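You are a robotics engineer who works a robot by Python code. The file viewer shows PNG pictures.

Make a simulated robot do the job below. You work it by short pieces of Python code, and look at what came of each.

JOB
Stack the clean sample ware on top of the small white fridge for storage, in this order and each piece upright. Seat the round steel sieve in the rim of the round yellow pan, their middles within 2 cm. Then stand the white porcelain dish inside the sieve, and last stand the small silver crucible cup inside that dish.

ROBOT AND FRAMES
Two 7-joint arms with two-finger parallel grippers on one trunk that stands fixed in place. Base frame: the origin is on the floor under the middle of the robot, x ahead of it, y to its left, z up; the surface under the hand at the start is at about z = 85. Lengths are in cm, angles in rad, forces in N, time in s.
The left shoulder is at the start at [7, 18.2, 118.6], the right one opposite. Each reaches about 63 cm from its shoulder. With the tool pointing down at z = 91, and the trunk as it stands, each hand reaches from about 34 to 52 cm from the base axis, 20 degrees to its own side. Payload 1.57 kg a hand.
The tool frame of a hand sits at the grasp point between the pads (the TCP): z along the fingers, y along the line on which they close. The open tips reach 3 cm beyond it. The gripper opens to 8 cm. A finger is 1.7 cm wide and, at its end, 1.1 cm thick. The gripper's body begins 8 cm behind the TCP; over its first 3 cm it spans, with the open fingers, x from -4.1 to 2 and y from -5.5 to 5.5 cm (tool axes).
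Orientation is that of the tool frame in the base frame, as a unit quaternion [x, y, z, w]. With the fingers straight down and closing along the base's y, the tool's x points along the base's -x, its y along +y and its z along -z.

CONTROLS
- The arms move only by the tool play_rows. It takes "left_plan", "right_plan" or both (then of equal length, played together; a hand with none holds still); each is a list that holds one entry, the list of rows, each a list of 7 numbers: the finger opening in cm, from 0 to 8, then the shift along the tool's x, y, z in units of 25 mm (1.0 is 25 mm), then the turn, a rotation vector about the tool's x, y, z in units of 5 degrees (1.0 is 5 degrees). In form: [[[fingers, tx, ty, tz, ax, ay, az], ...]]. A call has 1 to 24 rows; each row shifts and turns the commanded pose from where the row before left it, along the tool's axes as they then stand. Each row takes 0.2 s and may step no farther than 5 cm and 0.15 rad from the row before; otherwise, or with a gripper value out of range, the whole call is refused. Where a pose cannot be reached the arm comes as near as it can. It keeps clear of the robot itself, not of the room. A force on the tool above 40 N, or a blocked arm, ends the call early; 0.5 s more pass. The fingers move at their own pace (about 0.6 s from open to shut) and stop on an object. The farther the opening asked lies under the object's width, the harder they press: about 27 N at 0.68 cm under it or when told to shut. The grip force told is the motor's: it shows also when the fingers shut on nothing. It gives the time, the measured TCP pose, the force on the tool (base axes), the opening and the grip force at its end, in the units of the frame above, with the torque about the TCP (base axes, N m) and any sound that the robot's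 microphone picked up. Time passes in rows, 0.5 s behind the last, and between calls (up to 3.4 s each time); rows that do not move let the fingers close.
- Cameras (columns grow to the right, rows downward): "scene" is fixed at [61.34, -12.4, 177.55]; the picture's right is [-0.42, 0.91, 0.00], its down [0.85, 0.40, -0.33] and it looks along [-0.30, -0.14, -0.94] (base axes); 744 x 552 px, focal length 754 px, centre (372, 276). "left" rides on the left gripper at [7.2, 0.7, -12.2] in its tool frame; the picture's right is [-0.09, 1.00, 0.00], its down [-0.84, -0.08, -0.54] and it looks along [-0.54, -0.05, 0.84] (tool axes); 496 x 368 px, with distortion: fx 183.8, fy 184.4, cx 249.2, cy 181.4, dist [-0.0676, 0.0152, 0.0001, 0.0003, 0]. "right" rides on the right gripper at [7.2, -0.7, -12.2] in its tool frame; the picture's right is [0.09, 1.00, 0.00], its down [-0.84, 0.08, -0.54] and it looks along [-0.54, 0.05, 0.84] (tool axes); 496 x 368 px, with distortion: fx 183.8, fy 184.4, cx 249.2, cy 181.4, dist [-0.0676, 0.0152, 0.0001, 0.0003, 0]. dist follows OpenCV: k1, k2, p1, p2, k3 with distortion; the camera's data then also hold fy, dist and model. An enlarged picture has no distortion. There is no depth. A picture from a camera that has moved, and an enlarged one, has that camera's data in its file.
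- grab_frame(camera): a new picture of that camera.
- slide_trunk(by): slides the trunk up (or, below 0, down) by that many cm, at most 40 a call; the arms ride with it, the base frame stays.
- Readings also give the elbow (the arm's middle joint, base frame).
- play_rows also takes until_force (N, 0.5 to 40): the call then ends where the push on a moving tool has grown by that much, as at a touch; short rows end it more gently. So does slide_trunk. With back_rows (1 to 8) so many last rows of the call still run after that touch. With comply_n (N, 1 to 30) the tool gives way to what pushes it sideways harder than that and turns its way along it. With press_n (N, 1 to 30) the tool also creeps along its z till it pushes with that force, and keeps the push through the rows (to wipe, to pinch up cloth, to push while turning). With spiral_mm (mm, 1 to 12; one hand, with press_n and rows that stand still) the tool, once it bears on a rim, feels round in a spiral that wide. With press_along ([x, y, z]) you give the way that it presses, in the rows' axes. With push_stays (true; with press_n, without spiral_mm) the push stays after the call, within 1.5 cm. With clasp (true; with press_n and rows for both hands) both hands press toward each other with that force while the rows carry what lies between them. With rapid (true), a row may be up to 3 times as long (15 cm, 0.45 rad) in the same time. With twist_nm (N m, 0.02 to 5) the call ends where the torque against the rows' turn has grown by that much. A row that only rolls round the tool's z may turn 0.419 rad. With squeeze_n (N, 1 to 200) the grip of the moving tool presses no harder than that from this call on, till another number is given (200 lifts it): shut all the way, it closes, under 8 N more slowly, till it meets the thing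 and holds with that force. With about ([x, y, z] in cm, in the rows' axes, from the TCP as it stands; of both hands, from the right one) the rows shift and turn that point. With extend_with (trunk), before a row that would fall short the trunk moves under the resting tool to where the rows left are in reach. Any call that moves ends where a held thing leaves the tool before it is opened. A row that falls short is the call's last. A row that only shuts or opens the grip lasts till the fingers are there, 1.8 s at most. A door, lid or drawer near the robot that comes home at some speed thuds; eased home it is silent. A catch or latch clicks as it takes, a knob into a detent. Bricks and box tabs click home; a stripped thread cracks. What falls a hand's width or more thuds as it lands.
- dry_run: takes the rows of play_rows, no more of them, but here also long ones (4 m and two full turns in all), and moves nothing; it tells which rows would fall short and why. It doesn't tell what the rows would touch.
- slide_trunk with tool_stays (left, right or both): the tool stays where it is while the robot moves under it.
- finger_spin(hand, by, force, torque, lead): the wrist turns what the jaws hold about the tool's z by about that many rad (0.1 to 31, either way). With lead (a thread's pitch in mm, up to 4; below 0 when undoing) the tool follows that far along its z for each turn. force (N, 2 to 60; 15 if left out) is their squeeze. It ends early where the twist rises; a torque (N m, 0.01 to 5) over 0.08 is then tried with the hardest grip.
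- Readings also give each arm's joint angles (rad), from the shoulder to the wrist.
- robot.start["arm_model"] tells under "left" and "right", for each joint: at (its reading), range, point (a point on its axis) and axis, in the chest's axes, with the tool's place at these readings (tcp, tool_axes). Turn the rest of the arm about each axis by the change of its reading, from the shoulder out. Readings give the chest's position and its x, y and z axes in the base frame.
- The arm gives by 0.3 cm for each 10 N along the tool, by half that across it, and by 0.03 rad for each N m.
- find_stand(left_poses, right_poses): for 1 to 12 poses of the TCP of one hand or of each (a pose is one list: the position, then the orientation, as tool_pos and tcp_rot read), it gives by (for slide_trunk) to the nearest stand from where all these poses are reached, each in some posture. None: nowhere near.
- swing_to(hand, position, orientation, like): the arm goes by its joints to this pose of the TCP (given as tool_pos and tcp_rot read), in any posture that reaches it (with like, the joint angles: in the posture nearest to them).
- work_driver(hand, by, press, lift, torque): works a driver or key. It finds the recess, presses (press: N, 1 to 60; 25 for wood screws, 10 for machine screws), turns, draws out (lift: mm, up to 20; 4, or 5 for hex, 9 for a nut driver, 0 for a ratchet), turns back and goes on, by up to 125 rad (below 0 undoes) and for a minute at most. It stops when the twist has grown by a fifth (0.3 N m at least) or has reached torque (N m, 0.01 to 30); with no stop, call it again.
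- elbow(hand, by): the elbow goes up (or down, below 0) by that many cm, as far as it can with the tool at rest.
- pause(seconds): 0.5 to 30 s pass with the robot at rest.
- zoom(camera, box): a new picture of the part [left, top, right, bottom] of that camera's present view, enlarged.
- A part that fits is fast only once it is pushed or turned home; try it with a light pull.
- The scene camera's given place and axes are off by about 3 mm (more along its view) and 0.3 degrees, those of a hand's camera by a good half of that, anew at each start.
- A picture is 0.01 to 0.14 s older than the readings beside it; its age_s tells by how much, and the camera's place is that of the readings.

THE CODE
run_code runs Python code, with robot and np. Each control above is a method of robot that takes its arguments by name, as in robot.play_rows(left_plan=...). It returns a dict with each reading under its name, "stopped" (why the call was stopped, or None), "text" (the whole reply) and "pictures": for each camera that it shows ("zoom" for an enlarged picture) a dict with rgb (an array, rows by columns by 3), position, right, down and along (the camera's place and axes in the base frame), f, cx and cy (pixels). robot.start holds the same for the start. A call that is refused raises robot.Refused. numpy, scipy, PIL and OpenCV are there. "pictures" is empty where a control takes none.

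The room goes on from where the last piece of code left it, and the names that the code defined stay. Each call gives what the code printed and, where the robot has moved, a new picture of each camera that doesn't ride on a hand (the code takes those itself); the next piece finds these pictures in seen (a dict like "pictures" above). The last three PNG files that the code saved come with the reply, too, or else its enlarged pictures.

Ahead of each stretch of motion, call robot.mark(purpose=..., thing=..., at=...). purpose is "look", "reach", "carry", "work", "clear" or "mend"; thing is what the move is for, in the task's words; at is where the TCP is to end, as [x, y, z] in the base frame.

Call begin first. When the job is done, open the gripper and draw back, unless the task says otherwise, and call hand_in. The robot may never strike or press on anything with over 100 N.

Request:
begin()

```text
The code runs in /workdir/runs/start0.
t: 0.0
left_tool_pos: [27.45, -4.1, 115.76]
left_tcp_rot: [-0.001, 1.0, -0.001, -0.001]
left_force: [0.0, 0.3, 0.2]
left_ft_torque: [-0.02, 0.02, -0.05]
left_width: 7.99
left_grasp_force: 0.0
left_joint angles: [2.129, -0.038, -1.354, 1.386, -1.038, 1.829, -1.583]
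left_elbow: [25.23, 15.41, 130.65]
right_tool_pos: [28.9, -35.36, 107.66]
right_tcp_rot: [0.0, 1.0, 0.0, -0.001]
right_force: [-0.2, 0.1, 0.2]
right_ft_torque: [-0.02, 0.01, 0.01]
right_width: 8.01
right_grasp_force: 0.1
right_joint angles: [0.038, 1.864, 0.187, 1.829, 1.913, -1.705, 0.304]
right_elbow: [8.86, -39.07, 125.35]
trunk travel left (down, up): [-82.3, 11.7]
chest position: [0.12, -0.22, 118.47]
chest axes: [[1.0, 0.0, -0.0019], [0.0, 1.0, 0.0021], [0.0019, -0.0021, 1.0]]
at 0 s; pictures: scene
```

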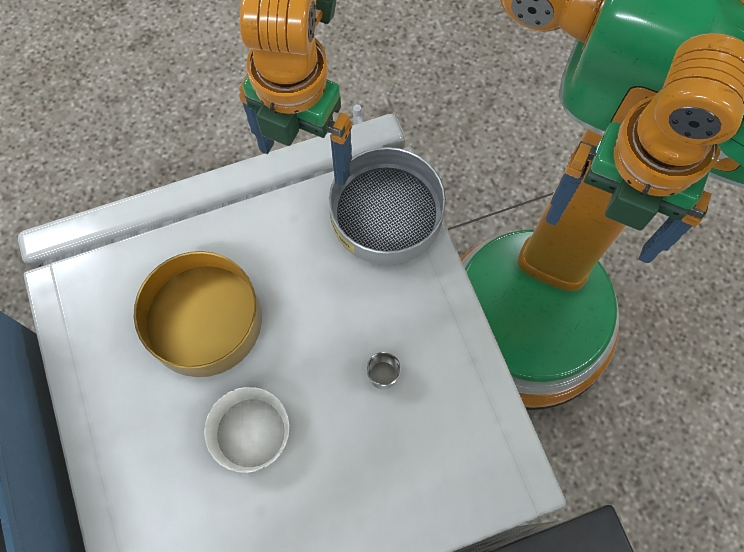

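```python
from PIL import Image
import json
S=robot.start
print(S.keys())
P=S['pictures']['scene']
print({k:v for k,v in P.items() if k!='rgb'})
print(S['arm_model'])
Z={}
for n,b in dict(sieve=[315,135,460,280],pan=[120,235,280,395],dish=[190,370,310,490],cup=[350,335,420,405]).items():
    r=robot.zoom(camera='scene',box=b)
    Z[n]=r['pictures']['zoom']
    print(n,{k:v for k,v in Z[n].items() if k!='rgb'},Z[n]['rgb'].shape)
    Image.fromarray(Z[n]['rgb']).save(f'z_{n}.png')
```

```text
dict_keys(['stopped', 'text', 't', 'left_tool_pos', 'left_tcp_rot', 'left_force', 'left_ft_torque', 'left_width', 'left_grasp_force', 'left_joint angles', 'left_elbow', 'right_tool_pos', 'right_tcp_rot', 'right_force', 'right_ft_torque', 'right_width', 'right_grasp_force', 'right_joint angles', 'right_elbow', 'trunk travel left (down, up)', 'chest position', 'chest axes', 'pictures', 'arm_model'])
{'position': array([ 61.34, -12.4 , 177.55]), 'right': array([-0.422 ,  0.9066,  0.    ]), 'down': array([ 0.8546,  0.3978, -0.3339]), 'along': array([-0.3027, -0.1409, -0.9426]), 'f': 753.9, 'cx': 372.0, 'cy': 276.0, 'age_s': 0.064}
{'left': {'at': [2.13, -0.03805, -1.35438, 1.38632, -1.03795, 1.82928, -1.58266], 'range': [[-1.15192, 2.96706], [-0.40143, 2.56563], [-2.56563, 2.56563], [0.03491, 2.51327], [-2.86234, 2.86234], [-2.00713, 2.00713], [-3.00197, 3.00197]], 'point': [[6.77, 13.23, -0.03], [6.77, 18.45, -0.04], [12.32, 18.21, 3.44], [24.93, 15.46, 11.94], [26.93, 9.55, 14.71], [27.09, -3.69, 18.26], [27.1, -3.71, 12.76]], 'axis': [[0.0, -1.0, 0.0021], [-0.5321, 0.0018, 0.8467], [-0.8461, 0.0369, -0.5318], [0.5128, -0.2162, -0.8308], [-0.0121, 0.9658, -0.2588], [0.9999, 0.0131, 0.0023], [-0.0023, 0.0033, 1.0]], 'slides': [False, False, False, False, False, False, False], 'tcp': [27.14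, -3.76, -2.74], 'tool_axes': [[-1.0, -0.0013, -0.0023], [-0.0013, 1.0, -0.0033], [0.0023, -0.0033, -1.0]]}, 'right': {'at': [0.03787, 1.86384, 0.18658, 1.82963, 1.91306, -1.70431, 0.30351], 'range': [[-1.15192, 2.96706], [-0.40143, 2.56563], [-2.56563, 2.56563], [0.03491, 2.51327], [-2.86234, 2.86234], [-2.00713, 2.00713], [-3.00197, 3.00197]], 'point': [[6.77, -12.73, 0.02], [6.77, -17.96, 0.03], [6.7, -24.23, 1.93], [8.71, -38.73, 6.86], [15.34, -38.86, 8.48], [28.3, -34.78, 10.33], [28.31, -34.8, 4.83]], 'axis': [[0.0, -1.0, 0.0021], [-0.9992, -0.0001, -0.0397], [-0.0115, -0.9568, 0.2906], [-0.2226, 0.2857, 0.9321], [0.9453, 0.297, 0.1347], [0.2992, -0.9542, 0.0039], [0.0027, -0.0032, -1.0]], 'slides': [False, False, False, False, False, False, False], 'tcp': [28.35, -34.85, -10.67], 'tool_axes': [[-1.0, -0.0004, -0.0027], [-0.0004, 1.0, -0.0032], [0.0027, -0.0032, -1.0]]}}
sieve {'position': array([ 61.34, -12.4 , 177.55]), 'right': array([-0.422 ,  0.9066,  0.    ]), 'down': array([ 0.8546,  0.3978, -0.3339]), 'along': array([-0.3027, -0.1409, -0.9426]), 'f': 2870.2, 'cx': 313.0, 'cy': 536.8, 'age_s': 0.064} (552, 744, 3)
pan {'position': array([ 61.34, -12.4 , 177.55]), 'right': array([-0.422 ,  0.9066,  0.    ]), 'down': array([ 0.8546,  0.3978, -0.3339]), 'along': array([-0.3027, -0.1409, -0.9426]), 'f': 2601.1, 'cx': 965.4, 'cy': 141.4, 'age_s': 0.064} (552, 744, 3)
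dish {'position': array([ 61.34, -12.4 , 177.55]), 'right': array([-0.422 ,  0.9066,  0.    ]), 'down': array([ 0.8546,  0.3978, -0.3339]), 'along': array([-0.3027, -0.1409, -0.9426]), 'f': 3468.1, 'cx': 933.2, 'cy': -432.4, 'age_s': 0.064} (552, 744, 3)
cup {'position': array([ 61.34, -12.4 , 177.55]), 'right': array([-0.422 ,  0.9066,  0.    ]), 'down': array([ 0.8546,  0.3978, -0.3339]), 'along': array([-0.3027, -0.1409, -0.9426]), 'f': 5945.4, 'cx': 269.5, 'cy': -465.3, 'age_s': 0.064} (552, 744, 3)
at 0 s; pictures: z_pan.png, z_dish.png, z_cup.png
```

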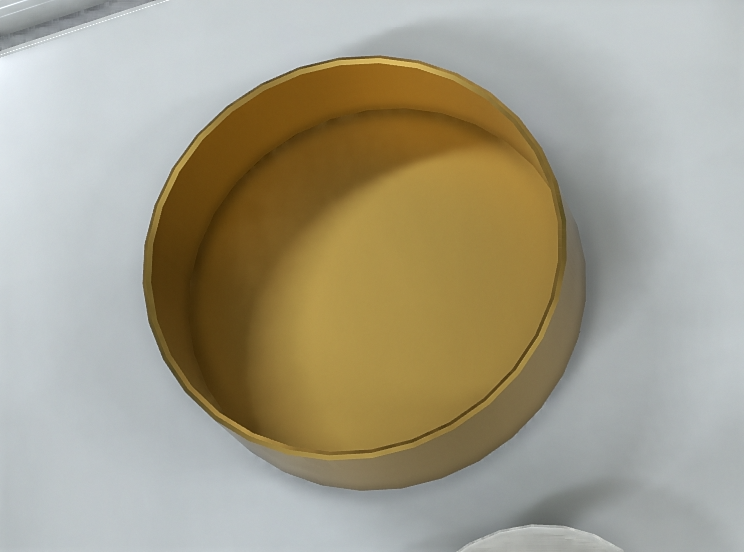

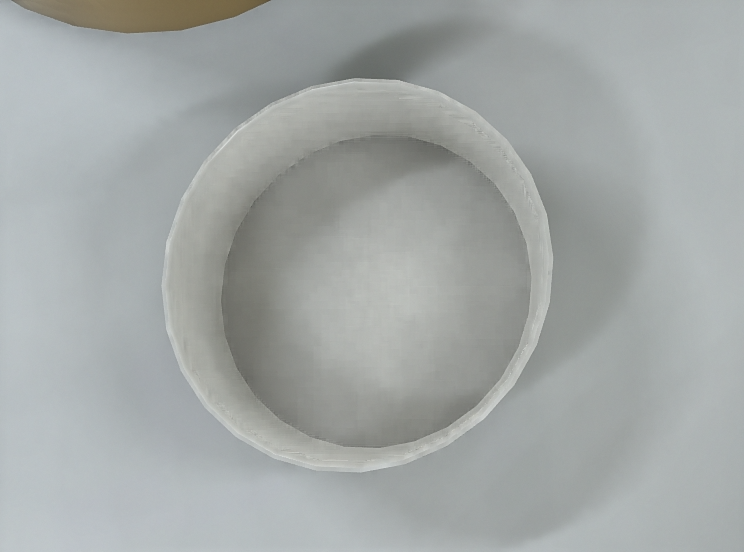

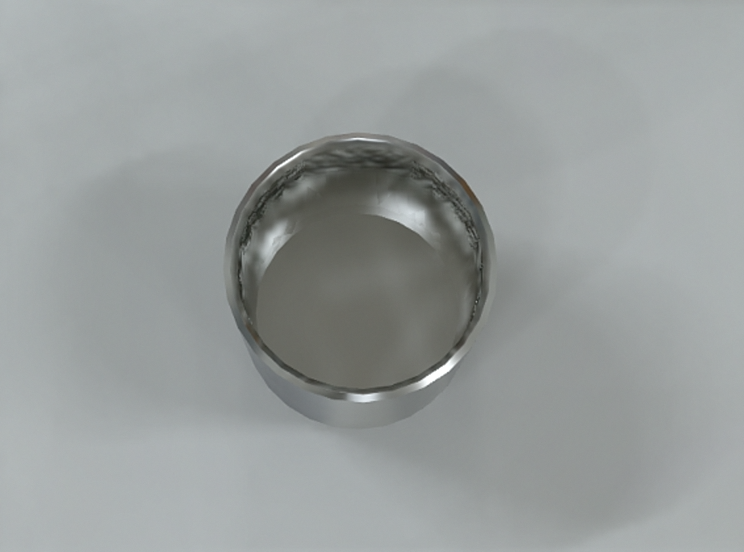

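View /workdir/runs/start0/z_sieve.png

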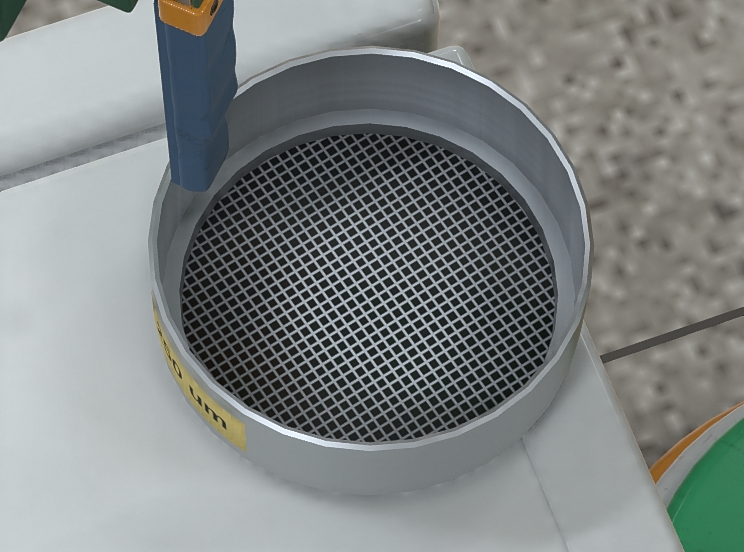

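```python
H0={}
for c in ['left','right']:
    r=robot.grab_frame(camera=c)
    H0[c]=r['pictures'][c]
    print(c,{k:v for k,v in H0[c].items() if k!='rgb'})
    Image.fromarray(H0[c]['rgb']).resize((992,736),Image.LANCZOS).save(f'h_{c}.png')
```

```text
left {'position': array([ 20.58,  -3.61, 127.89]), 'right': array([9.320e-02, 9.957e-01, 1.000e-04]), 'down': array([ 0.8371, -0.0783,  0.5413]), 'along': array([ 0.539 , -0.0503, -0.8408]), 'f': 183.8, 'cx': 249.2, 'cy': 181.4, 'fy': 184.4, 'dist': array([-0.0676,  0.0152,  0.0001,  0.0003,  0.    ]), 'model': 'radial', 'age_s': 0.034}
right {'position': array([ 21.43, -35.92, 119.87]), 'right': array([-0.0919,  0.9958,  0.0012]), 'down': array([0.838 , 0.0767, 0.5403]), 'along': array([ 0.5379,  0.0507, -0.8414]), 'f': 183.8, 'cx': 249.2, 'cy': 181.4, 'fy': 184.4, 'dist': array([-0.0676,  0.0152,  0.0001,  0.0003,  0.    ]), 'model': 'radial', 'age_s': 0.039}
at 0 s; pictures: h_left.png, h_right.png
```

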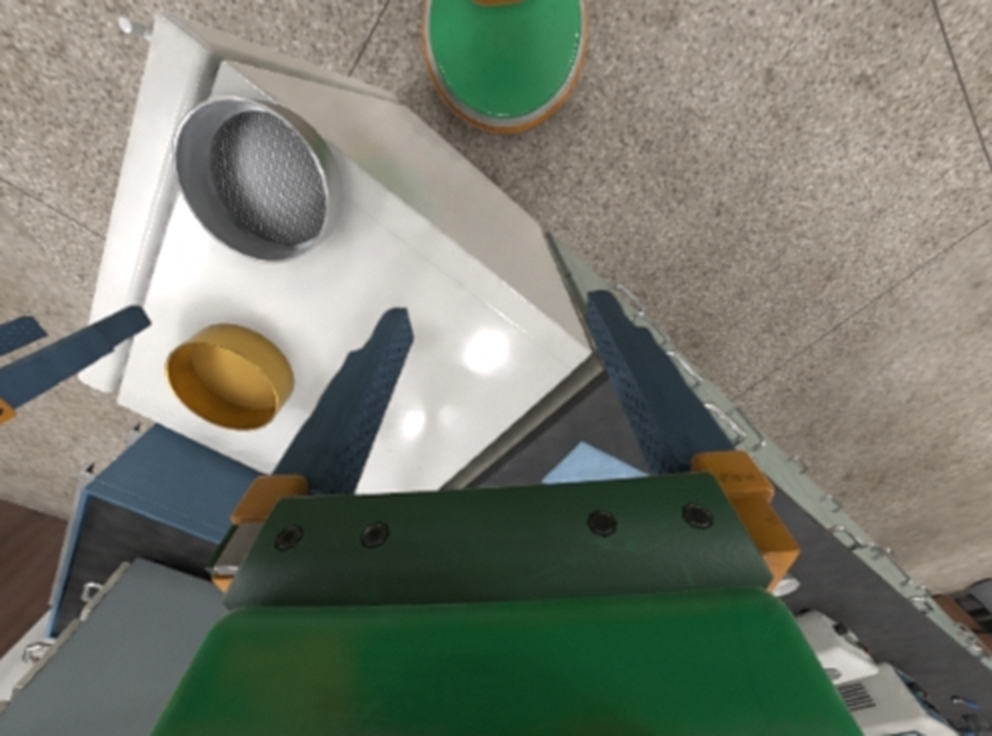

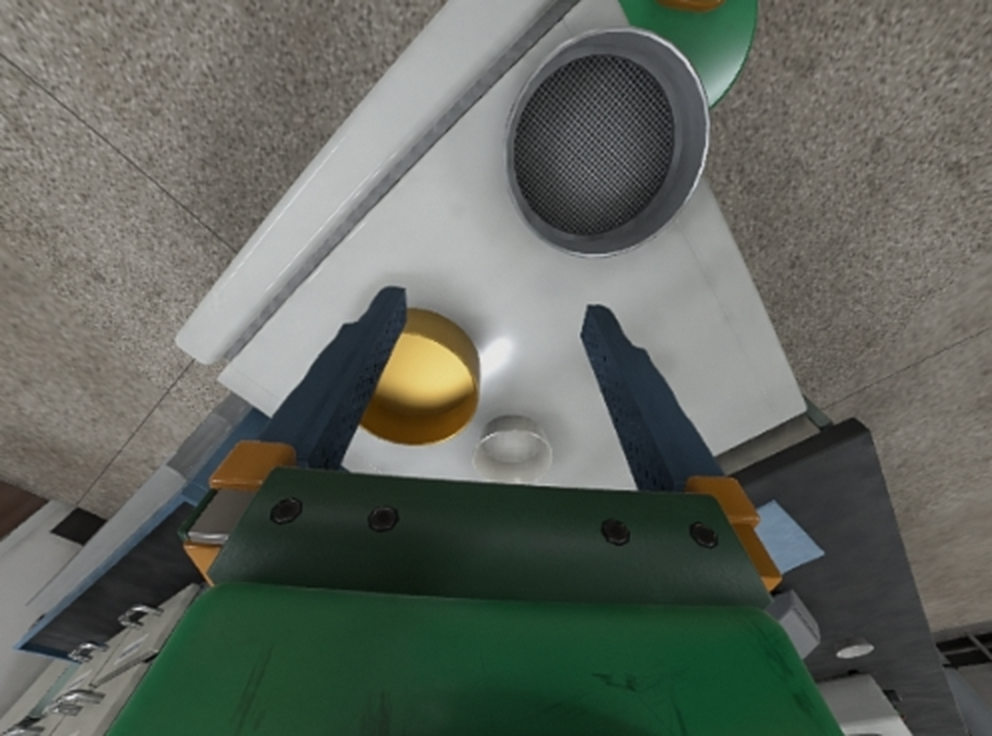

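```python
import cv2
from scipy.spatial.transform import Rotation as Rot
from scipy.optimize import least_squares
def ray(P,u,v):
    x=(u-P['cx'])/P['f']; y=(v-P['cy'])/P.get('fy',P['f'])
    if 'dist' in P and P['dist'] is not None:
        K=np.array([[P['f'],0,P['cx']],[0,P['fy'],P['cy']],[0,0,1]])
        x,y=cv2.undistortPoints(np.array([[[u,v]]],float),K,np.array(P['dist']))[0,0]
    d=P['along']+x*P['right']+y*P['down']
    return np.array(P['position']),d/np.linalg.norm(d)
def onz(P,u,v,z):
    o,d=ray(P,u,v); return o+d*(z-o[2])/d[2]
def proj(P,X):
    X=np.atleast_2d(X)-P['position']
    x=X@P['right']/(X@P['along']); y=X@P['down']/(X@P['along'])
    if 'dist' in P and P['dist'] is not None:
        k1,k2,p1,p2,k3=P['dist']; r2=x*x+y*y; s=1+k1*r2+k2*r2*r2
        x,y=x*s+2*p1*x*y+p2*(r2+2*x*x), y*s+p1*(r2+2*y*y)+2*p2*x*y
    return np.c_[P['cx']+P['f']*x,P['cy']+P.get('fy',P['f'])*y]
def zoom(cam,box,name):
    r=robot.zoom(camera=cam,box=box); Z[name]=r['pictures']['zoom']
    Image.fromarray(Z[name]['rgb']).save(f'z_{name}.png')
    print(name,{k:v for k,v in Z[name].items() if k!='rgb'},Z[name]['rgb'].shape)
    return Z[name]
zoom('right',[235,5,375,135],'r_sieve')
zoom('left',[70,40,190,140],'l_sieve')
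zoom('left',[70,150,160,225],'l_pan')
for n,(u,v) in dict(sieve=(388,207),pan=(197,310),dish=(247,430),cup=(383,369)).items(): print(n,onz(P,u,v,90))
```

```text
r_sieve {'position': array([ 21.43, -35.92, 119.87]), 'right': array([-0.0919,  0.9958,  0.0012]), 'down': array([0.838 , 0.0767, 0.5403]), 'along': array([ 0.5379,  0.0507, -0.8414]), 'f': 476.3, 'cx': 92.5, 'cy': 489.1, 'age_s': 0.039} (369, 496, 3)
l_sieve {'position': array([ 20.58,  -3.61, 127.89]), 'right': array([9.320e-02, 9.957e-01, 1.000e-04]), 'down': array([ 0.8371, -0.0783,  0.5413]), 'along': array([ 0.539 , -0.0503, -0.8408]), 'f': 614.1, 'cx': 670.9, 'cy': 508.1, 'age_s': 0.034} (369, 496, 3)
l_pan {'position': array([ 20.58,  -3.61, 127.89]), 'right': array([9.320e-02, 9.957e-01, 1.000e-04]), 'down': array([ 0.8371, -0.0783,  0.5413]), 'along': array([ 0.539 , -0.0503, -0.8408]), 'f': 855.7, 'cx': 901.7, 'cy': 154.3, 'age_s': 0.034} (369, 496, 3)
sieve [ 23.91473436 -27.57346877  90.        ]
pan [ 46.14573149 -42.88021863  90.        ]
dish [ 56.30249242 -30.58542199  90.        ]
cup [ 43.23577599 -19.39481658  90.        ]
at 0 s; pictures: z_r_sieve.png, z_l_sieve.png, z_l_pan.png
```

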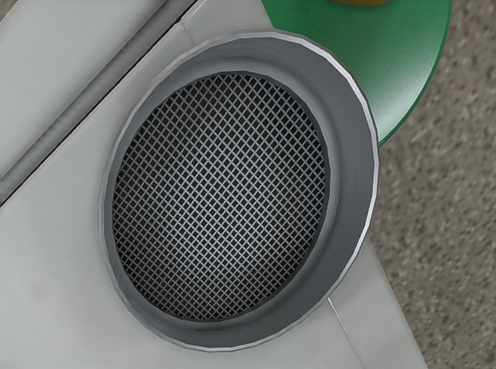

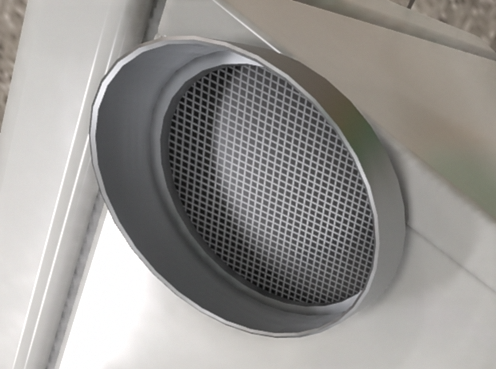

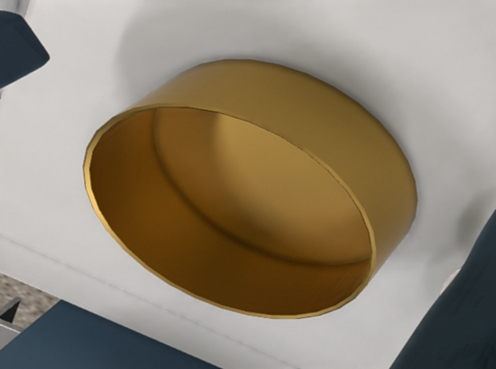

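```python
def fitcircle(obs,x0,fixz=None,fixc=None):
    def unpack(p):
        p=np.array(p,float)
        if fixz is not None: p[2]=fixz
        if fixc is not None: p[:2]=fixc
        return p
    def res(p):
        q=unpack(p); out=[]
        for Pc,pts in obs:
            for u,v in pts:
                X=onz(Pc,u,v,q[2]); out.append(np.hypot(X[0]-q[0],X[1]-q[1])-q[3])
        return np.r_[out,1e-6*(np.array(p)-x0)]
    s=least_squares(res,x0,loss='soft_l1',f_scale=0.1)
    return unpack(s.x),np.sqrt(np.mean(s.fun**2))
def circ(c,n=120):
    a=np.linspace(0,2*np.pi,n); return np.c_[c[0]+c[3]*np.cos(a),c[1]+c[3]*np.sin(a),np.full(n,c[2])]
def overlay(Pc,cs,name=None,scale=1):
    im=cv2.resize(Pc['rgb'],None,fx=scale,fy=scale,interpolation=cv2.INTER_CUBIC).copy()
    cols=[(255,0,0),(0,255,0),(0,80,255),(255,0,255),(0,255,255),(255,255,0)]
    for i,c in enumerate(cs):
        for p in proj(Pc,circ(c)):
            p=(p+0.5)*scale-0.5
            if np.all(np.abs(p)<5000): cv2.circle(im,(int(round(p[0])),int(round(p[1]))),1,cols[i%6],-1)
    if name: Image.fromarray(im).save(name)
    return im
sv=[(Z['sieve'],[(372,46),(420,51),(470,69),(520,101),(560,146),(585,200),(593,250),(500,414),(440,441),(380,451),(320,447),(260,426),(149,250),(155,200),(250,78),(310,53)]),
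    (Z['r_sieve'],[(270,30),(305,36),(350,72),(370,110),(379,160),(370,220),(335,287),(280,333),(220,352),(170,342),(120,294),(98,220),(112,150),(160,77),(215,39)]),
    (Z['l_sieve'],[(170,36),(130,48),(100,85),(90,130),(100,195),(140,260),(200,312),(250,332),(300,337),(345,318),(372,275),(379,230),(230,43)])]
c_sv,e=fitcircle(sv,[24,-27,90,7]);print('sieve',c_sv,e)
for i in range(3):
    print(fitcircle([sv[j] for j in range(3) if j!=i],[24,-27,90,7]))
pn=[(Z['pan'],[(378,56),(335,58),(420,62),(460,75),(500,100),(545,155),(565,215),(562,270),(535,345),(480,410),(400,453),(335,460),(280,452),(210,414),(165,355),(143,280),(160,195),(200,132),(260,84)]),
    (Z['l_pan'],[(84,170),(92,135),(125,110),(170,103),(230,113),(300,146),(350,192),(375,245),(365,287),(330,312),(280,319),(220,307),(160,279),(110,230)])]
c_pn,e=fitcircle(pn,[46,-43,90,7]);print('pan',c_pn,e)
pb=[(Z['pan'],[(585,270),(580,325),(560,375),(520,428),(470,465),(420,484),(370,490),(320,485),(280,470)]),
    (Z['l_pan'],[(200,65),(240,59),(290,68),(340,92),(390,135),(412,170),(417,205)])]
c_pb,e=fitcircle(pb,[46,-43,85,7]);print('pan bottom',c_pb,e)
print(fitcircle(pb,[46,-43,85,7],fixc=c_pn[:2]))
a=overlay(Z['sieve'],[c_sv]);b=overlay(Z['pan'],[c_pn,c_pb])
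Image.fromarray(np.hstack([a,b])).save('o1.png')
Image.fromarray(np.hstack([overlay(Z['r_sieve'],[c_sv]),overlay(Z['l_sieve'],[c_sv]),overlay(Z['l_pan'],[c_pn,c_pb])])).save('o2.png')
zoom('right',[226,195,286,250],'r_dish');
```

```text
sieve [ 22.61369297 -28.1206304   89.58542244   7.54539046] 0.2237525992930814
(array([ 22.39982088, -27.9447697 ,  89.89021182,   7.51676975]), np.float64(0.1620214508932277))
(array([ 22.68261005, -28.28926621,  89.40569876,   7.55416494]), np.float64(0.05650144043739388))
(array([ 22.37580029, -27.97340555,  89.2333691 ,   7.5676491 ]), np.float64(0.22991605001243626))
pan [ 45.95934813 -43.32976079  89.74621348   7.43505218] 0.06145952458715971
pan bottom [ 45.96994135 -43.41495689  84.75631649   7.52239989] 0.02298051782164361
(array([ 45.95934813, -43.32976079,  84.80900737,   7.49081293]), np.float64(0.035805928881889694))
r_dish {'position': array([ 21.43, -35.92, 119.87]), 'right': array([-0.0919,  0.9958,  0.0012]), 'down': array([0.838 , 0.0767, 0.5403]), 'along': array([ 0.5379,  0.0507, -0.8414]), 'f': 1218.6, 'cx': 202.0, 'cy': -90.2, 'age_s': 0.039} (369, 496, 3)
at 0 s; pictures: o1.png, o2.png, z_r_dish.png
```

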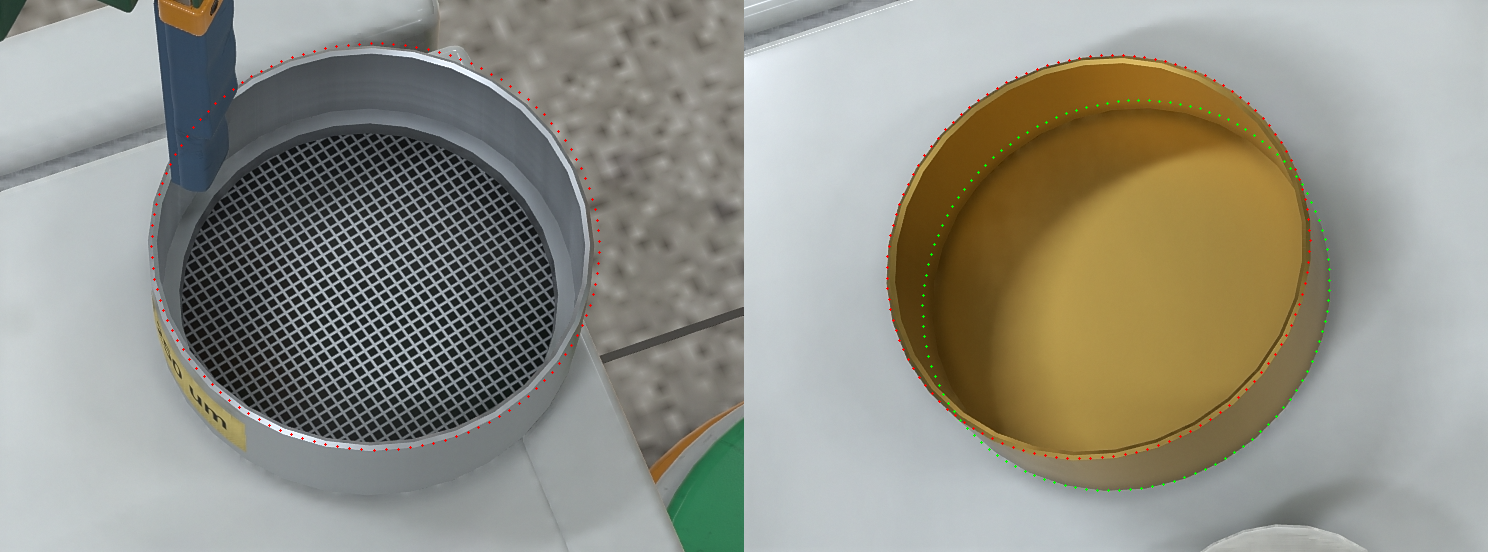

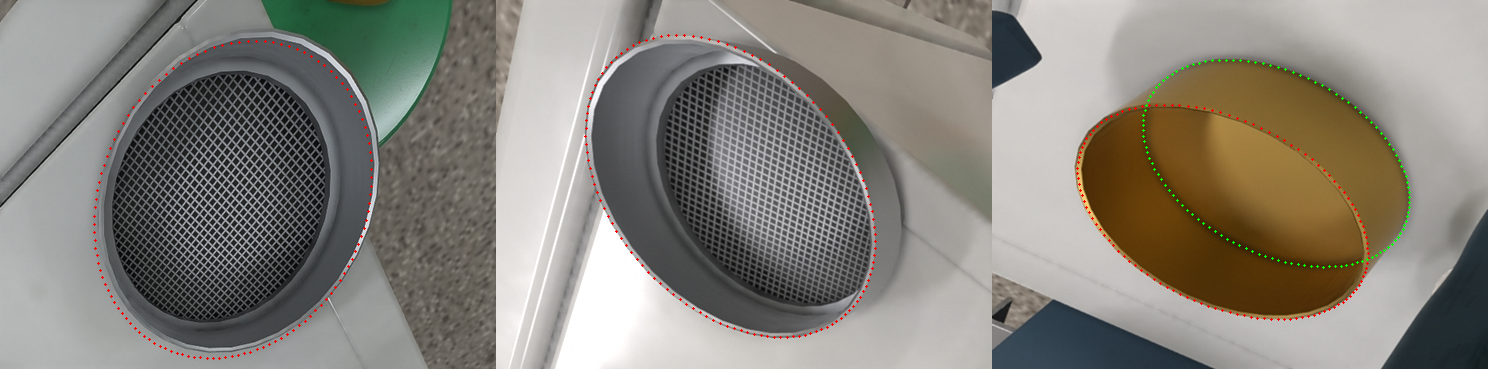

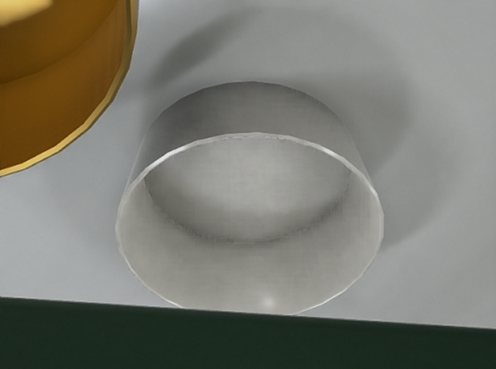

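```python
ds=[(Z['dish'],[(358,78),(400,81),(445,94),(485,120),(520,158),(545,210),(553,262),(545,320),(515,385),(465,435),(405,465),(360,472),(310,469),(265,454),(215,418),(175,350),(163,280),(175,215),(210,155),(260,110),(315,85)]),
    (Z['r_dish'],[(250,132),(200,137),(160,158),(125,193),(115,230),(130,270),(165,298),(310,308),(350,286),(378,250),(384,215),(365,175),(330,150),(290,136)])]
c_ds,e=fitcircle(ds,[56,-30,89,5]);print('dish',c_ds,e)
db=[(Z['r_dish'],[(160,113),(185,96),(215,85),(250,81),(290,87),(320,102),(345,125)])]
print('dish bottom',fitcircle(db,[56,-30,85,4],fixz=84.8),fitcircle(db,[56,-30,85,4],fixc=c_ds[:2]))
di=[(Z['dish'],[(380,135),(430,142),(480,170),(515,220),(531,280),(520,345),(480,405),(430,437),(370,447),(310,436),(260,400),(228,345),(222,285),(240,220),(285,167),(335,142)]),
    (Z['r_dish'],[(150,195),(175,225),(210,239),(250,243),(295,236),(330,215),(350,180)])]
c_di,e=fitcircle(di,[56,-30,85,4]);print('dish inner floor',c_di,e, fitcircle(di[:1],[56,-30,85,4],fixc=c_ds[:2]))
cu=[(Z['cup'],[(358,133),(400,138),(440,158),(475,195),(495,250),(490,305),(460,362),(415,392),(360,402),(310,392),(262,361),(232,315),(224,265),(238,205),(275,163),(315,140)])]
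cb=[(Z['cup'],[(360,428),(320,423),(290,408),(400,421),(430,402),(268,385)])]
ci=[(Z['cup'],[(365,213),(410,224),(440,250),(290,240),(265,275),(257,310)])]
for z in [88,88.5,89,89.5,90]:
    c,e=fitcircle(cu,[43,-19,89,2],fixz=z);print('cup',c,e)
print('cup bottom',fitcircle(cb,[43,-19,85,2],fixz=84.8))
print('cup floor',fitcircle(ci,[43,-19,85,2],fixz=85.1))
# sieve features, scene only
c1,e=fitcircle(sv[:1],[24,-27,90,7],fixz=89.6);print(c1,e)
ledge_in=[(Z['sieve'],[(370,124),(320,128),(270,147),(225,181),(190,235),(178,290),(420,128),(470,147),(520,190),(550,245),(558,295)])]
mesh=[(Z['sieve'],[(370,134),(320,138),(275,155),(230,187),(420,139),(470,160),(515,198),(545,250)])]
ledge_out=[(Z['sieve'],[(370,109),(320,113),(265,134),(420,114),(480,137),(530,180),(565,240),(574,290)])]
outb=[(Z['sieve'],[(370,496),(320,490),(270,472),(420,491),(470,473),(520,440),(560,390),(220,440)])]
for n,o in dict(ledge_in=ledge_in,mesh=mesh,ledge_out=ledge_out,outb=outb).items(): print(n,fitcircle(o,[22,-28,86,7],fixc=c1[:2]))
zoom('left',[130,55,180,125],'l_sieve2');zoom('scene',[345,225,435,275],'sieve2');zoom('right',[170,145,250,230],'r_pan');
```

```text
dish [ 56.05801547 -31.00977237  87.85002566   5.00730658] 0.07420090156175187
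dish bottom (array([ 55.61369008, -30.97616967,  84.8       ,   4.31226353]), np.float64(0.01218188873994005)) (array([ 56.05801547, -31.00977237,  84.50188482,   4.47397021]), np.float64(0.04152383890391842))
dish inner floor [ 56.08603982 -31.02416892  84.78791297   4.09584763] 0.08030942293836962 (array([ 56.05801547, -31.00977237,  85.02666296,   4.0897216 ]), np.float64(0.049870805847968123))
cup [ 42.77405794 -19.51104251  88.           2.09518507] 0.010412307786792991
cup [ 42.87772066 -19.47133859  88.5          2.08348636] 0.01035416950344024
cup [ 42.98138336 -19.43163466  89.           2.07178765] 0.010296031259557187
cup [ 43.08504607 -19.39193073  89.5          2.06008895] 0.010237893052168533
cup [ 43.18870877 -19.35222679  90.           2.04839026] 0.010179754883886588
cup bottom (array([ 42.88828961, -19.47304346,  84.8       ,   1.76725966]), np.float64(0.00695586817168276))
cup floor (array([ 42.86493988, -19.41219239,  85.1       ,   1.63580929]), np.float64(0.005806337768342766))
[ 22.77940612 -28.22779497  89.6          7.50675961] 0.02733926975954503
ledge_in (array([ 22.77940612, -28.22779497,  85.67301283,   6.65903222]), np.float64(0.03791243270682523))
mesh (array([ 22.77940612, -28.22779497,  84.91738406,   6.62487035]), np.float64(0.022471463759136383))
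ledge_out (array([ 22.77940612, -28.22779497,  85.62998163,   7.24005961]), np.float64(0.02735695818676819))
outb (array([ 22.77940612, -28.22779497,  85.61009369,   7.57524387]), np.float64(0.02158893588278927))
l_sieve2 {'position': array([ 20.58,  -3.61, 127.89]), 'right': array([9.320e-02, 9.957e-01, 1.000e-04]), 'down': array([ 0.8371, -0.0783,  0.5413]), 'along': array([ 0.539 , -0.0503, -0.8408]), 'f': 893.0, 'cx': 724.6, 'cy': 646.2, 'age_s': 0.034} (369, 496, 3)
sieve2 {'position': array([ 61.34, -12.4 , 177.55]), 'right': array([-0.422 ,  0.9066,  0.    ]), 'down': array([ 0.8546,  0.3978, -0.3339]), 'along': array([-0.3027, -0.1409, -0.9426]), 'f': 6232.6, 'cx': 223.2, 'cy': 490.9, 'age_s': 0.064} (552, 744, 3)
r_pan {'position': array([ 21.43, -35.92, 119.87]), 'right': array([-0.0919,  0.9958,  0.0012]), 'down': array([0.838 , 0.0767, 0.5403]), 'along': array([ 0.5379,  0.0507, -0.8414]), 'f': 787.3, 'cx': 418.9, 'cy': 157.7, 'age_s': 0.039} (369, 496, 3)
at 0 s; pictures: z_l_sieve2.png, z_sieve2.png, z_r_pan.png
```

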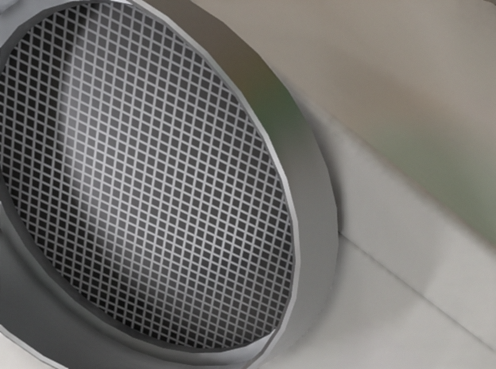

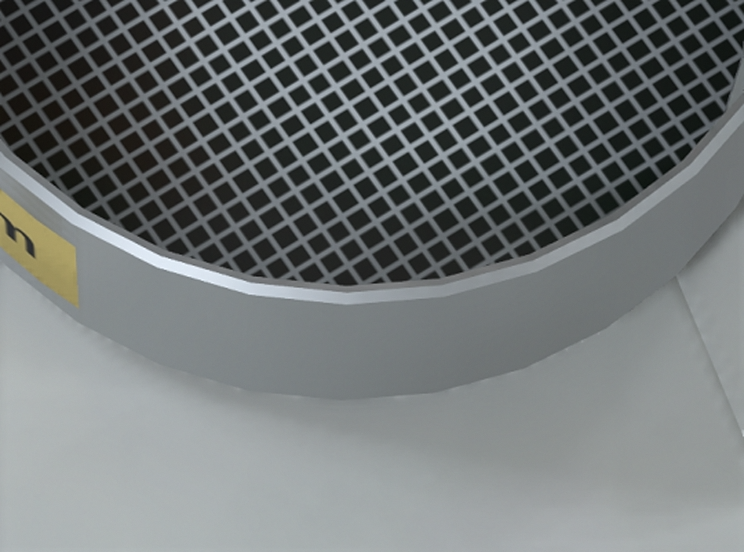

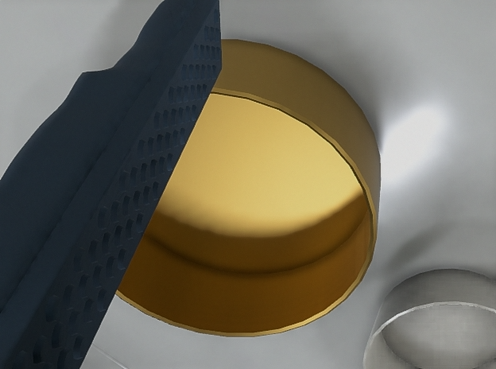

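```python
def Rtool(yaw_y,tilt=0,tilt_dir=0):
    # tool y points along base angle yaw_y (deg), z down; then fingers lean toward base angle tilt_dir by tilt deg
    a=np.radians(yaw_y); y=np.array([np.cos(a),np.sin(a),0]); z=np.array([0,0,-1.]); x=np.cross(y,z)
    R=Rot.from_matrix(np.c_[x,y,z])
    d=np.radians(tilt_dir); u=np.array([np.cos(d),np.sin(d),0]); ax=np.cross(z,u)
    return Rot.from_rotvec(ax*np.radians(tilt))*R
def U(a): return np.array([np.cos(np.radians(a)),np.sin(np.radians(a)),0])
def pose(p,R): return [float(v) for v in np.r_[p,R.as_quat()]]
SV=np.array([22.6,-28.1,89.6]);PN=np.array([45.96,-43.33,89.75]);DS=np.array([56.05,-31.0,88.0]);CU=np.array([42.88,-19.47,88.5])
def fs(name,*ps):
    r=robot.find_stand(right_poses=list(ps)); print(name,r['text'])
for u in [90,110,130,-135,-110]:
    fs(f'sieve pick {u}',pose(SV-7.35*U(u),Rtool(u if u>0 else u+180)))
for u in [10,0,-15,-33]:
    fs(f'sieve place {u}',pose(PN-7.35*U(u)+[0,0,4],Rtool(u)))
for u in [-33,-50,-65]:
    fs(f'sieve place A {u}',pose(PN-7.35*U(u)+[0,0,4],Rtool(u+180)))
for t in [6,9,12,15]:
    fs(f'dish pick {t}',pose(DS-4.95*U(-15)+[0,0,0.7],Rtool(-15,t,-15)))
for t in [10,15,20]:
    fs(f'cup place {t}',pose(PN+0.7*U(-33)+[0,0,4],Rtool(57,t,-33)))
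zoom('scene',[535,130,725,275],'lgrip');zoom('scene',[230,75,370,195],'rgrip');zoom('right',[270,135,390,260],'rfinger');
```

```text
sieve pick 90 by: 0.0
sieve pick 110 by: 0.0
sieve pick 130 by: 0.0
sieve pick -135 by: 0.0
sieve pick -110 by: 0.0
sieve place 10 by: None
sieve place 0 by: None
sieve place -15 by: 0.0
sieve place -33 by: 0.0
sieve place A -33 by: 0.0
sieve place A -50 by: 0.0
sieve place A -65 by: None
dish pick 6 by: None
dish pick 9 by: None
dish pick 12 by: None
dish pick 15 by: None
cup place 10 by: None
cup place 15 by: None
cup place 20 by: None
lgrip {'position': array([ 61.34, -12.4 , 177.55]), 'right': array([-0.422 ,  0.9066,  0.    ]), 'down': array([ 0.8546,  0.3978, -0.3339]), 'along': array([-0.3027, -0.1409, -0.9426]), 'f': 2870.2, 'cx': -610.2, 'cy': 555.8, 'age_s': 0.064} (552, 744, 3)
rgrip {'position': array([ 61.34, -12.4 , 177.55]), 'right': array([-0.422 ,  0.9066,  0.    ]), 'down': array([ 0.8546,  0.3978, -0.3339]), 'along': array([-0.3027, -0.1409, -0.9426]), 'f': 3468.1, 'cx': 703.2, 'cy': 924.6, 'age_s': 0.064} (552, 744, 3)
rfinger {'position': array([ 21.43, -35.92, 119.87]), 'right': array([-0.0919,  0.9958,  0.0012]), 'down': array([0.838 , 0.0767, 0.5403]), 'along': array([ 0.5379,  0.0507, -0.8414]), 'f': 520.5, 'cx': 9.6, 'cy': 136.2, 'age_s': 0.039} (369, 496, 3)
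at 0 s; pictures: scene, z_lgrip.png, z_rgrip.png, z_rfinger.png
```

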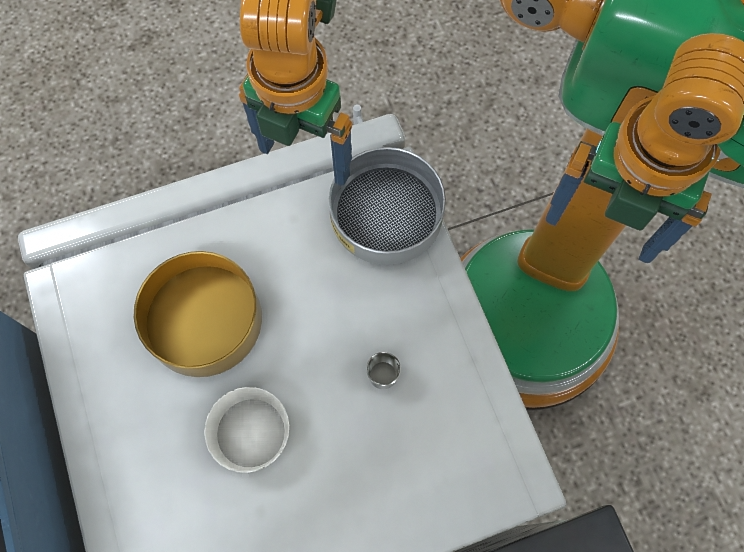

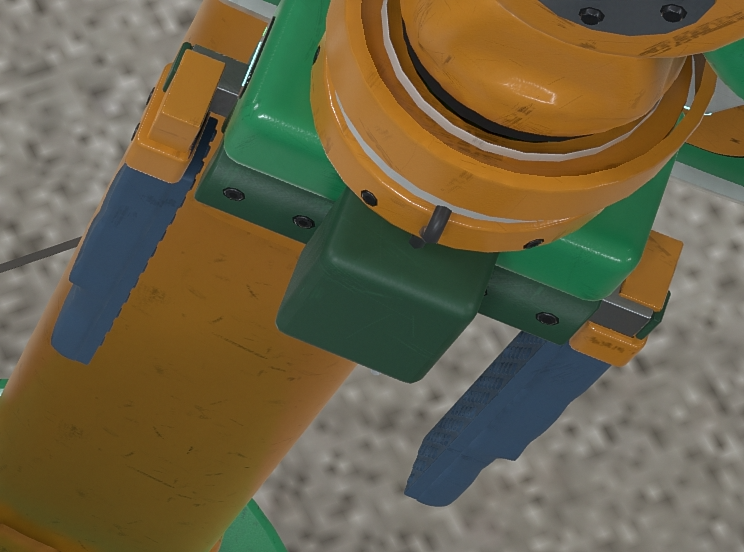

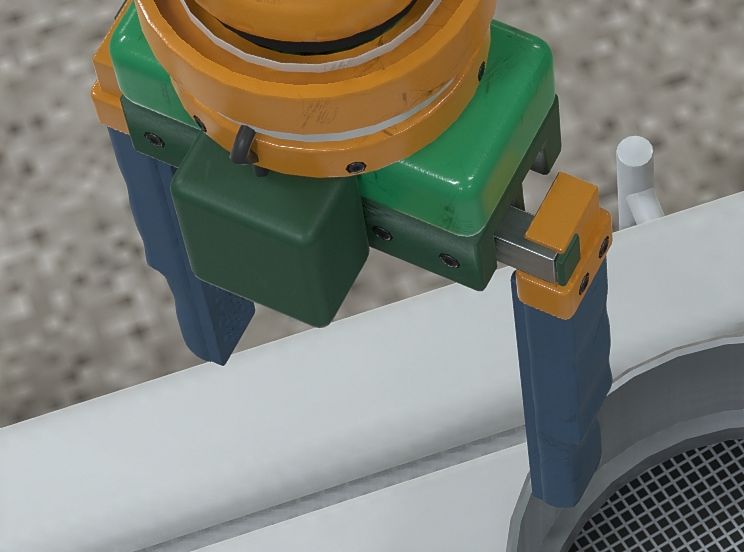

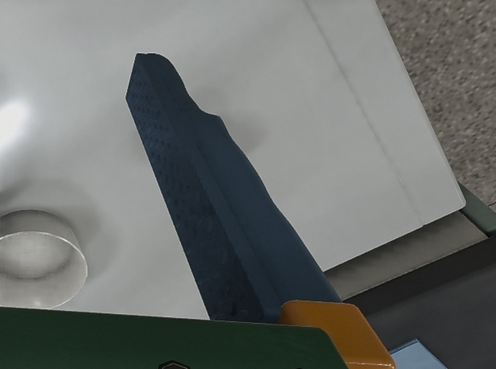

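```python
for t in [16,18,20,22,25,30]:
    fs(f'dish pick {t}',pose(DS-4.95*U(-15)+[0,0,0.7],Rtool(-15,t,-15)))
for t in [20,23,26,30,35]:
    fs(f'cup place {t}',pose(PN+[0,0,8],Rtool(57,t,-33)))
for t in [0,4,8,12]:
    fs(f'dish place {t}',pose(PN-4.95*U(-33)+[0,0,3.2],Rtool(-33,t,-33)))
for t in [25,30,35,40,45]:
    fs(f'dish side pick {t}',pose(DS+4.95*U(75)+[0,0,0.7],Rtool(75,t,-15)))
# finger profile in tool frame
Rr=Rot.from_quat(S['right_tcp_rot']);pr=np.array(S['right_tool_pos'])
def in_tool_plane(Pc,u,v,p,R,axis,val):
    o,d=ray(Pc,u,v);o=R.inv().apply(o-p);d=R.inv().apply(d);return o+d*(val-o[axis])/d[axis]
print('pad edge')
for uv in [(136,54),(126,97),(210,320),(170,130),(240,280)]: print(in_tool_plane(Z['rfinger'],*uv,pr,Rr,1,4.0).round(2))
print('outer')
for uv in [(160,54),(175,70),(190,98),(200,111),(219,116),(235,145),(260,180),(280,215),(335,295)]: print(in_tool_plane(Z['rfinger'],*uv,pr,Rr,0,0.85).round(2),in_tool_plane(Z['rfinger'],*uv,pr,Rr,0,0.6).round(2))
```

```text
dish pick 16 by: -10.0
dish pick 18 by: -10.0
dish pick 20 by: -10.0
dish pick 22 by: -10.0
dish pick 25 by: -10.0
dish pick 30 by: -10.0
cup place 20 by: 0.0
cup place 23 by: 0.0
cup place 26 by: 0.0
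cup place 30 by: 0.0
cup place 35 by: 0.0
dish place 0 by: None
dish place 4 by: None
dish place 8 by: 0.0
dish place 12 by: 0.0
dish side pick 25 by: None
dish side pick 30 by: None
dish side pick 35 by: -10.0
dish side pick 40 by: -10.0
dish side pick 45 by: -10.0
pad edge
[1.23 4.   2.86]
[-0.28  4.    2.82]
[-0.41  4.   -5.78]
[ 1.09  4.   -1.37]
[ 1.    4.   -6.06]
outer
[0.85 5.13 3.95] [0.6  5.35 4.56]
[0.85 5.32 2.76] [0.6  5.54 3.32]
[0.85 5.25 0.9 ] [0.6  5.47 1.39]
[0.85 5.31 0.17] [0.6  5.53 0.64]
[ 0.85  5.78 -0.03] [0.6  6.01 0.43]
[ 0.85  5.69 -1.46] [ 0.6   5.92 -1.05]
[ 0.85  5.74 -2.87] [ 0.6   5.97 -2.52]
[ 0.85  5.67 -4.06] [ 0.6   5.9  -3.75]
[ 0.85  5.72 -6.12] [ 0.6   5.95 -5.89]
at 0 s; pictures: scene
```

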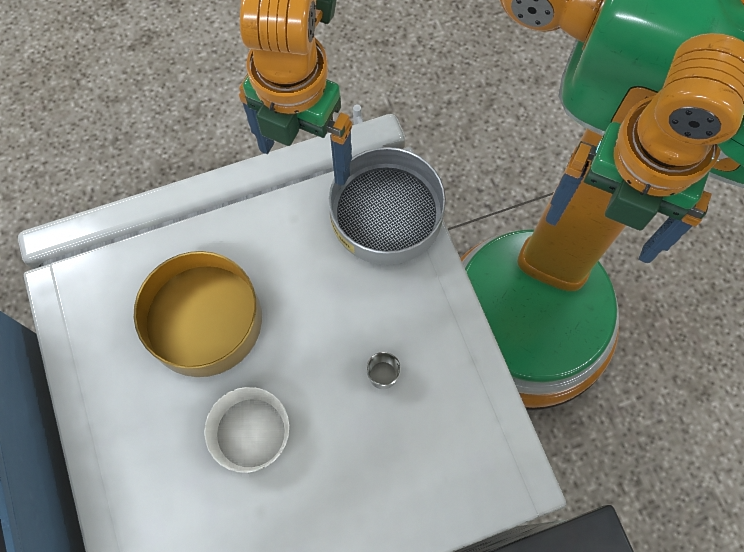

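```python
from scipy.spatial.transform import Slerp
last=dict(S)
def cur(): return np.array(last['right_tool_pos'],float),Rot.from_quat(last['right_tcp_rot'])
def to_rows(p0,R0,poses):
    rows=[];p,R=p0,R0
    for q,Q,w in poses:
        t=R.inv().apply(q-p); a=(R.inv()*Q).as_rotvec()
        assert np.linalg.norm(t)<4.99 and np.linalg.norm(a)<0.1495,(np.linalg.norm(t),np.linalg.norm(a))
        rows.append([float(w),*map(float,t/2.5),*map(float,np.degrees(a)/5)]);p,R=q,Q
    return rows
def ease(t,a=0.25,b=0.25):
    # trapezoid speed profile with ramps a (start) and b (end)
    tt=np.linspace(0,1,1001);v=np.minimum(1,np.minimum(tt/max(a,1e-6),(1-tt)/max(b,1e-6)));s=np.cumsum(v);s=(s-s[0])/(s[-1]-s[0]);return np.interp(t,tt,s)
def bez(C,s):
    C=[np.array(c,float) for c in C]
    while len(C)>1: C=[(1-s)*C[i]+s*C[i+1] for i in range(len(C)-1)]
    return C[0]
def seg(C,R0,R1,w0,w1,n,rspan=(0,1),wspan=(0,1),a=0.3,b=0.35):
    ss=np.linspace(0,1,400);pts=np.array([bez(C,s) for s in ss]);L=np.r_[0,np.cumsum(np.linalg.norm(np.diff(pts,axis=0),axis=1))]
    sl=Slerp([0,1],Rot.concatenate([R0,R1]));out=[]
    for i in range(1,n+1):
        t=i/n;s=np.interp(ease(t,a,b)*L[-1],L,ss) if L[-1]>1e-6 else t
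        tr=np.clip((t-rspan[0])/(rspan[1]-rspan[0]),0,1);tw=np.clip((t-wspan[0])/(wspan[1]-wspan[0]),0,1)
        out.append((bez(C,s),sl(float(ease(tr,0.2,0.2))),w0+(w1-w0)*tw))
    return out
def show(r):
    global last
    last={**last,**r}
    print('stopped:',r.get('stopped'))
    print('\n'.join(l for l in r['text'].split('\n') if not l.startswith('left_') and not l.startswith('chest axes')))
def play(poses,start=None,**kw):
    p,R=start or cur()
    r=robot.play_rows(right_plan=[to_rows(p,R,poses)],**kw);show(r)
    p,R=cur();print('err',(p-poses[-1][0]).round(2),np.degrees((R*poses[-1][1].inv()).as_rotvec()).round(2))
    return r
def dry(poses,start=None):
    p,R=start or cur()
    rows=[]
    for q,Q,w in poses:
        t=R.inv().apply(q-p); a=(R.inv()*Q).as_rotvec()
        rows.append([float(w),*map(float,t/2.5),*map(float,np.degrees(a)/5)]);p,R=q,Q
    r=robot.dry_run(right_plan=[rows]);print(r['text']);return r
u1=80
G1=SV-7.36*U(u1);G1[2]=89.7;R1=Rtool(u1)
p,R=cur()
pre=G1+[0,0,5]
A=seg([p,pre+[0,0,6],pre],R,R1,8,3.6,8,wspan=(0,0.7))
dry(A)
uP=-30
path=A[-1:]+[(G1,R1,3.6),(G1+[0,0,5],R1,0)]
for s in np.linspace(0.1,1,10):
    uu=u1+(uP-u1)*s; path.append((G1*(1-s)+(PN-7.36*U(uP))*s+[0,0,8],Rtool(uu),0))
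path.append((PN-7.36*U(uP)+[0,0,4],Rtool(uP),0))
dry(path);
```

```text
every row is in reach
every row is in reach
at 0 s; pictures: scene
```

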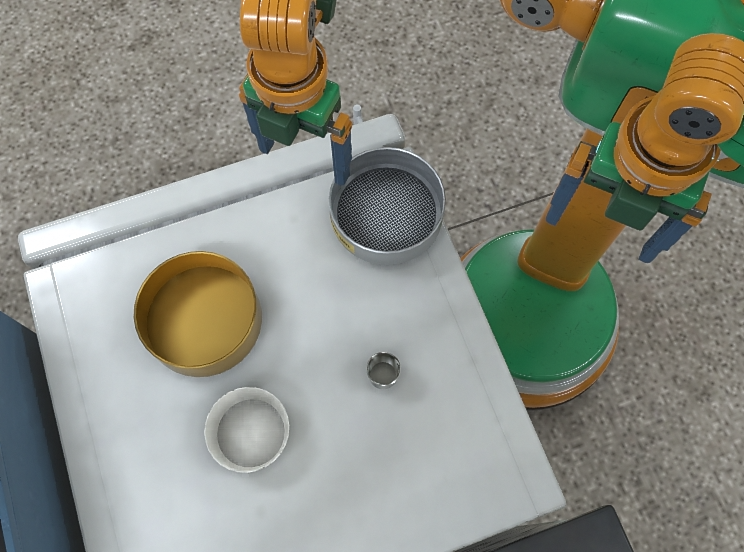

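```python
robot.mark(purpose='reach',thing='round steel sieve',at=[float(v) for v in G1])
play(A)
def hand(name,cam='right'):
    r=robot.grab_frame(camera=cam);Z[name]=r['pictures'][cam]
    Image.fromarray(Z[name]['rgb']).resize((992,736),Image.LANCZOS).save(f'h_{name}.png');return Z[name]
def boxof(Pc,cs,m=6):
    q=np.vstack([proj(Pc,circ(c)) for c in cs]);h,w=Pc['rgb'].shape[:2]
    return [int(max(0,q[:,0].min()-m)),int(max(0,q[:,1].min()-m)),int(min(w,q[:,0].max()+m)),int(min(h,q[:,1].max()+m))]
h=hand('pre1')
overlay(h,[[*SV,7.5],[SV[0],SV[1],85.67,6.66]],'h_pre1.png',2)
zoom('scene',[315,120,460,280],'pre1s');
```

```text
stopped: None
t: 2.6
right_tool_pos: [20.91, -35.29, 94.62]
right_tcp_rot: [0.086, 0.996, 0.002, 0.0]
right_force: [0.8, 0.8, -0.6]
right_ft_torque: [-0.01, -0.02, -0.01]
right_width: 3.53
right_grasp_force: 0.0
right_joint angles: [0.62, 2.025, -1.051, 2.264, 1.634, -1.052, 0.501]
right_elbow: [3.56, -38.69, 125.59]
right joints allow a turn about the tool's z of: [2.443, -3.491]
trunk travel left (down, up): [-82.3, 11.7]
chest position: [0.07, -0.22, 118.46]
err [-0.41  0.06 -0.08] [ 0.23 -0.02  0.13]
pre1s {'position': array([ 61.34, -12.4 , 177.55]), 'right': array([-0.422 ,  0.9066,  0.    ]), 'down': array([ 0.8546,  0.3978, -0.3339]), 'along': array([-0.3027, -0.1409, -0.9426]), 'f': 2601.1, 'cx': 318.5, 'cy': 538.2, 'age_s': 0.121} (552, 744, 3)
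at 3 s; pictures: scene, h_pre1.png, z_pre1s.png
```

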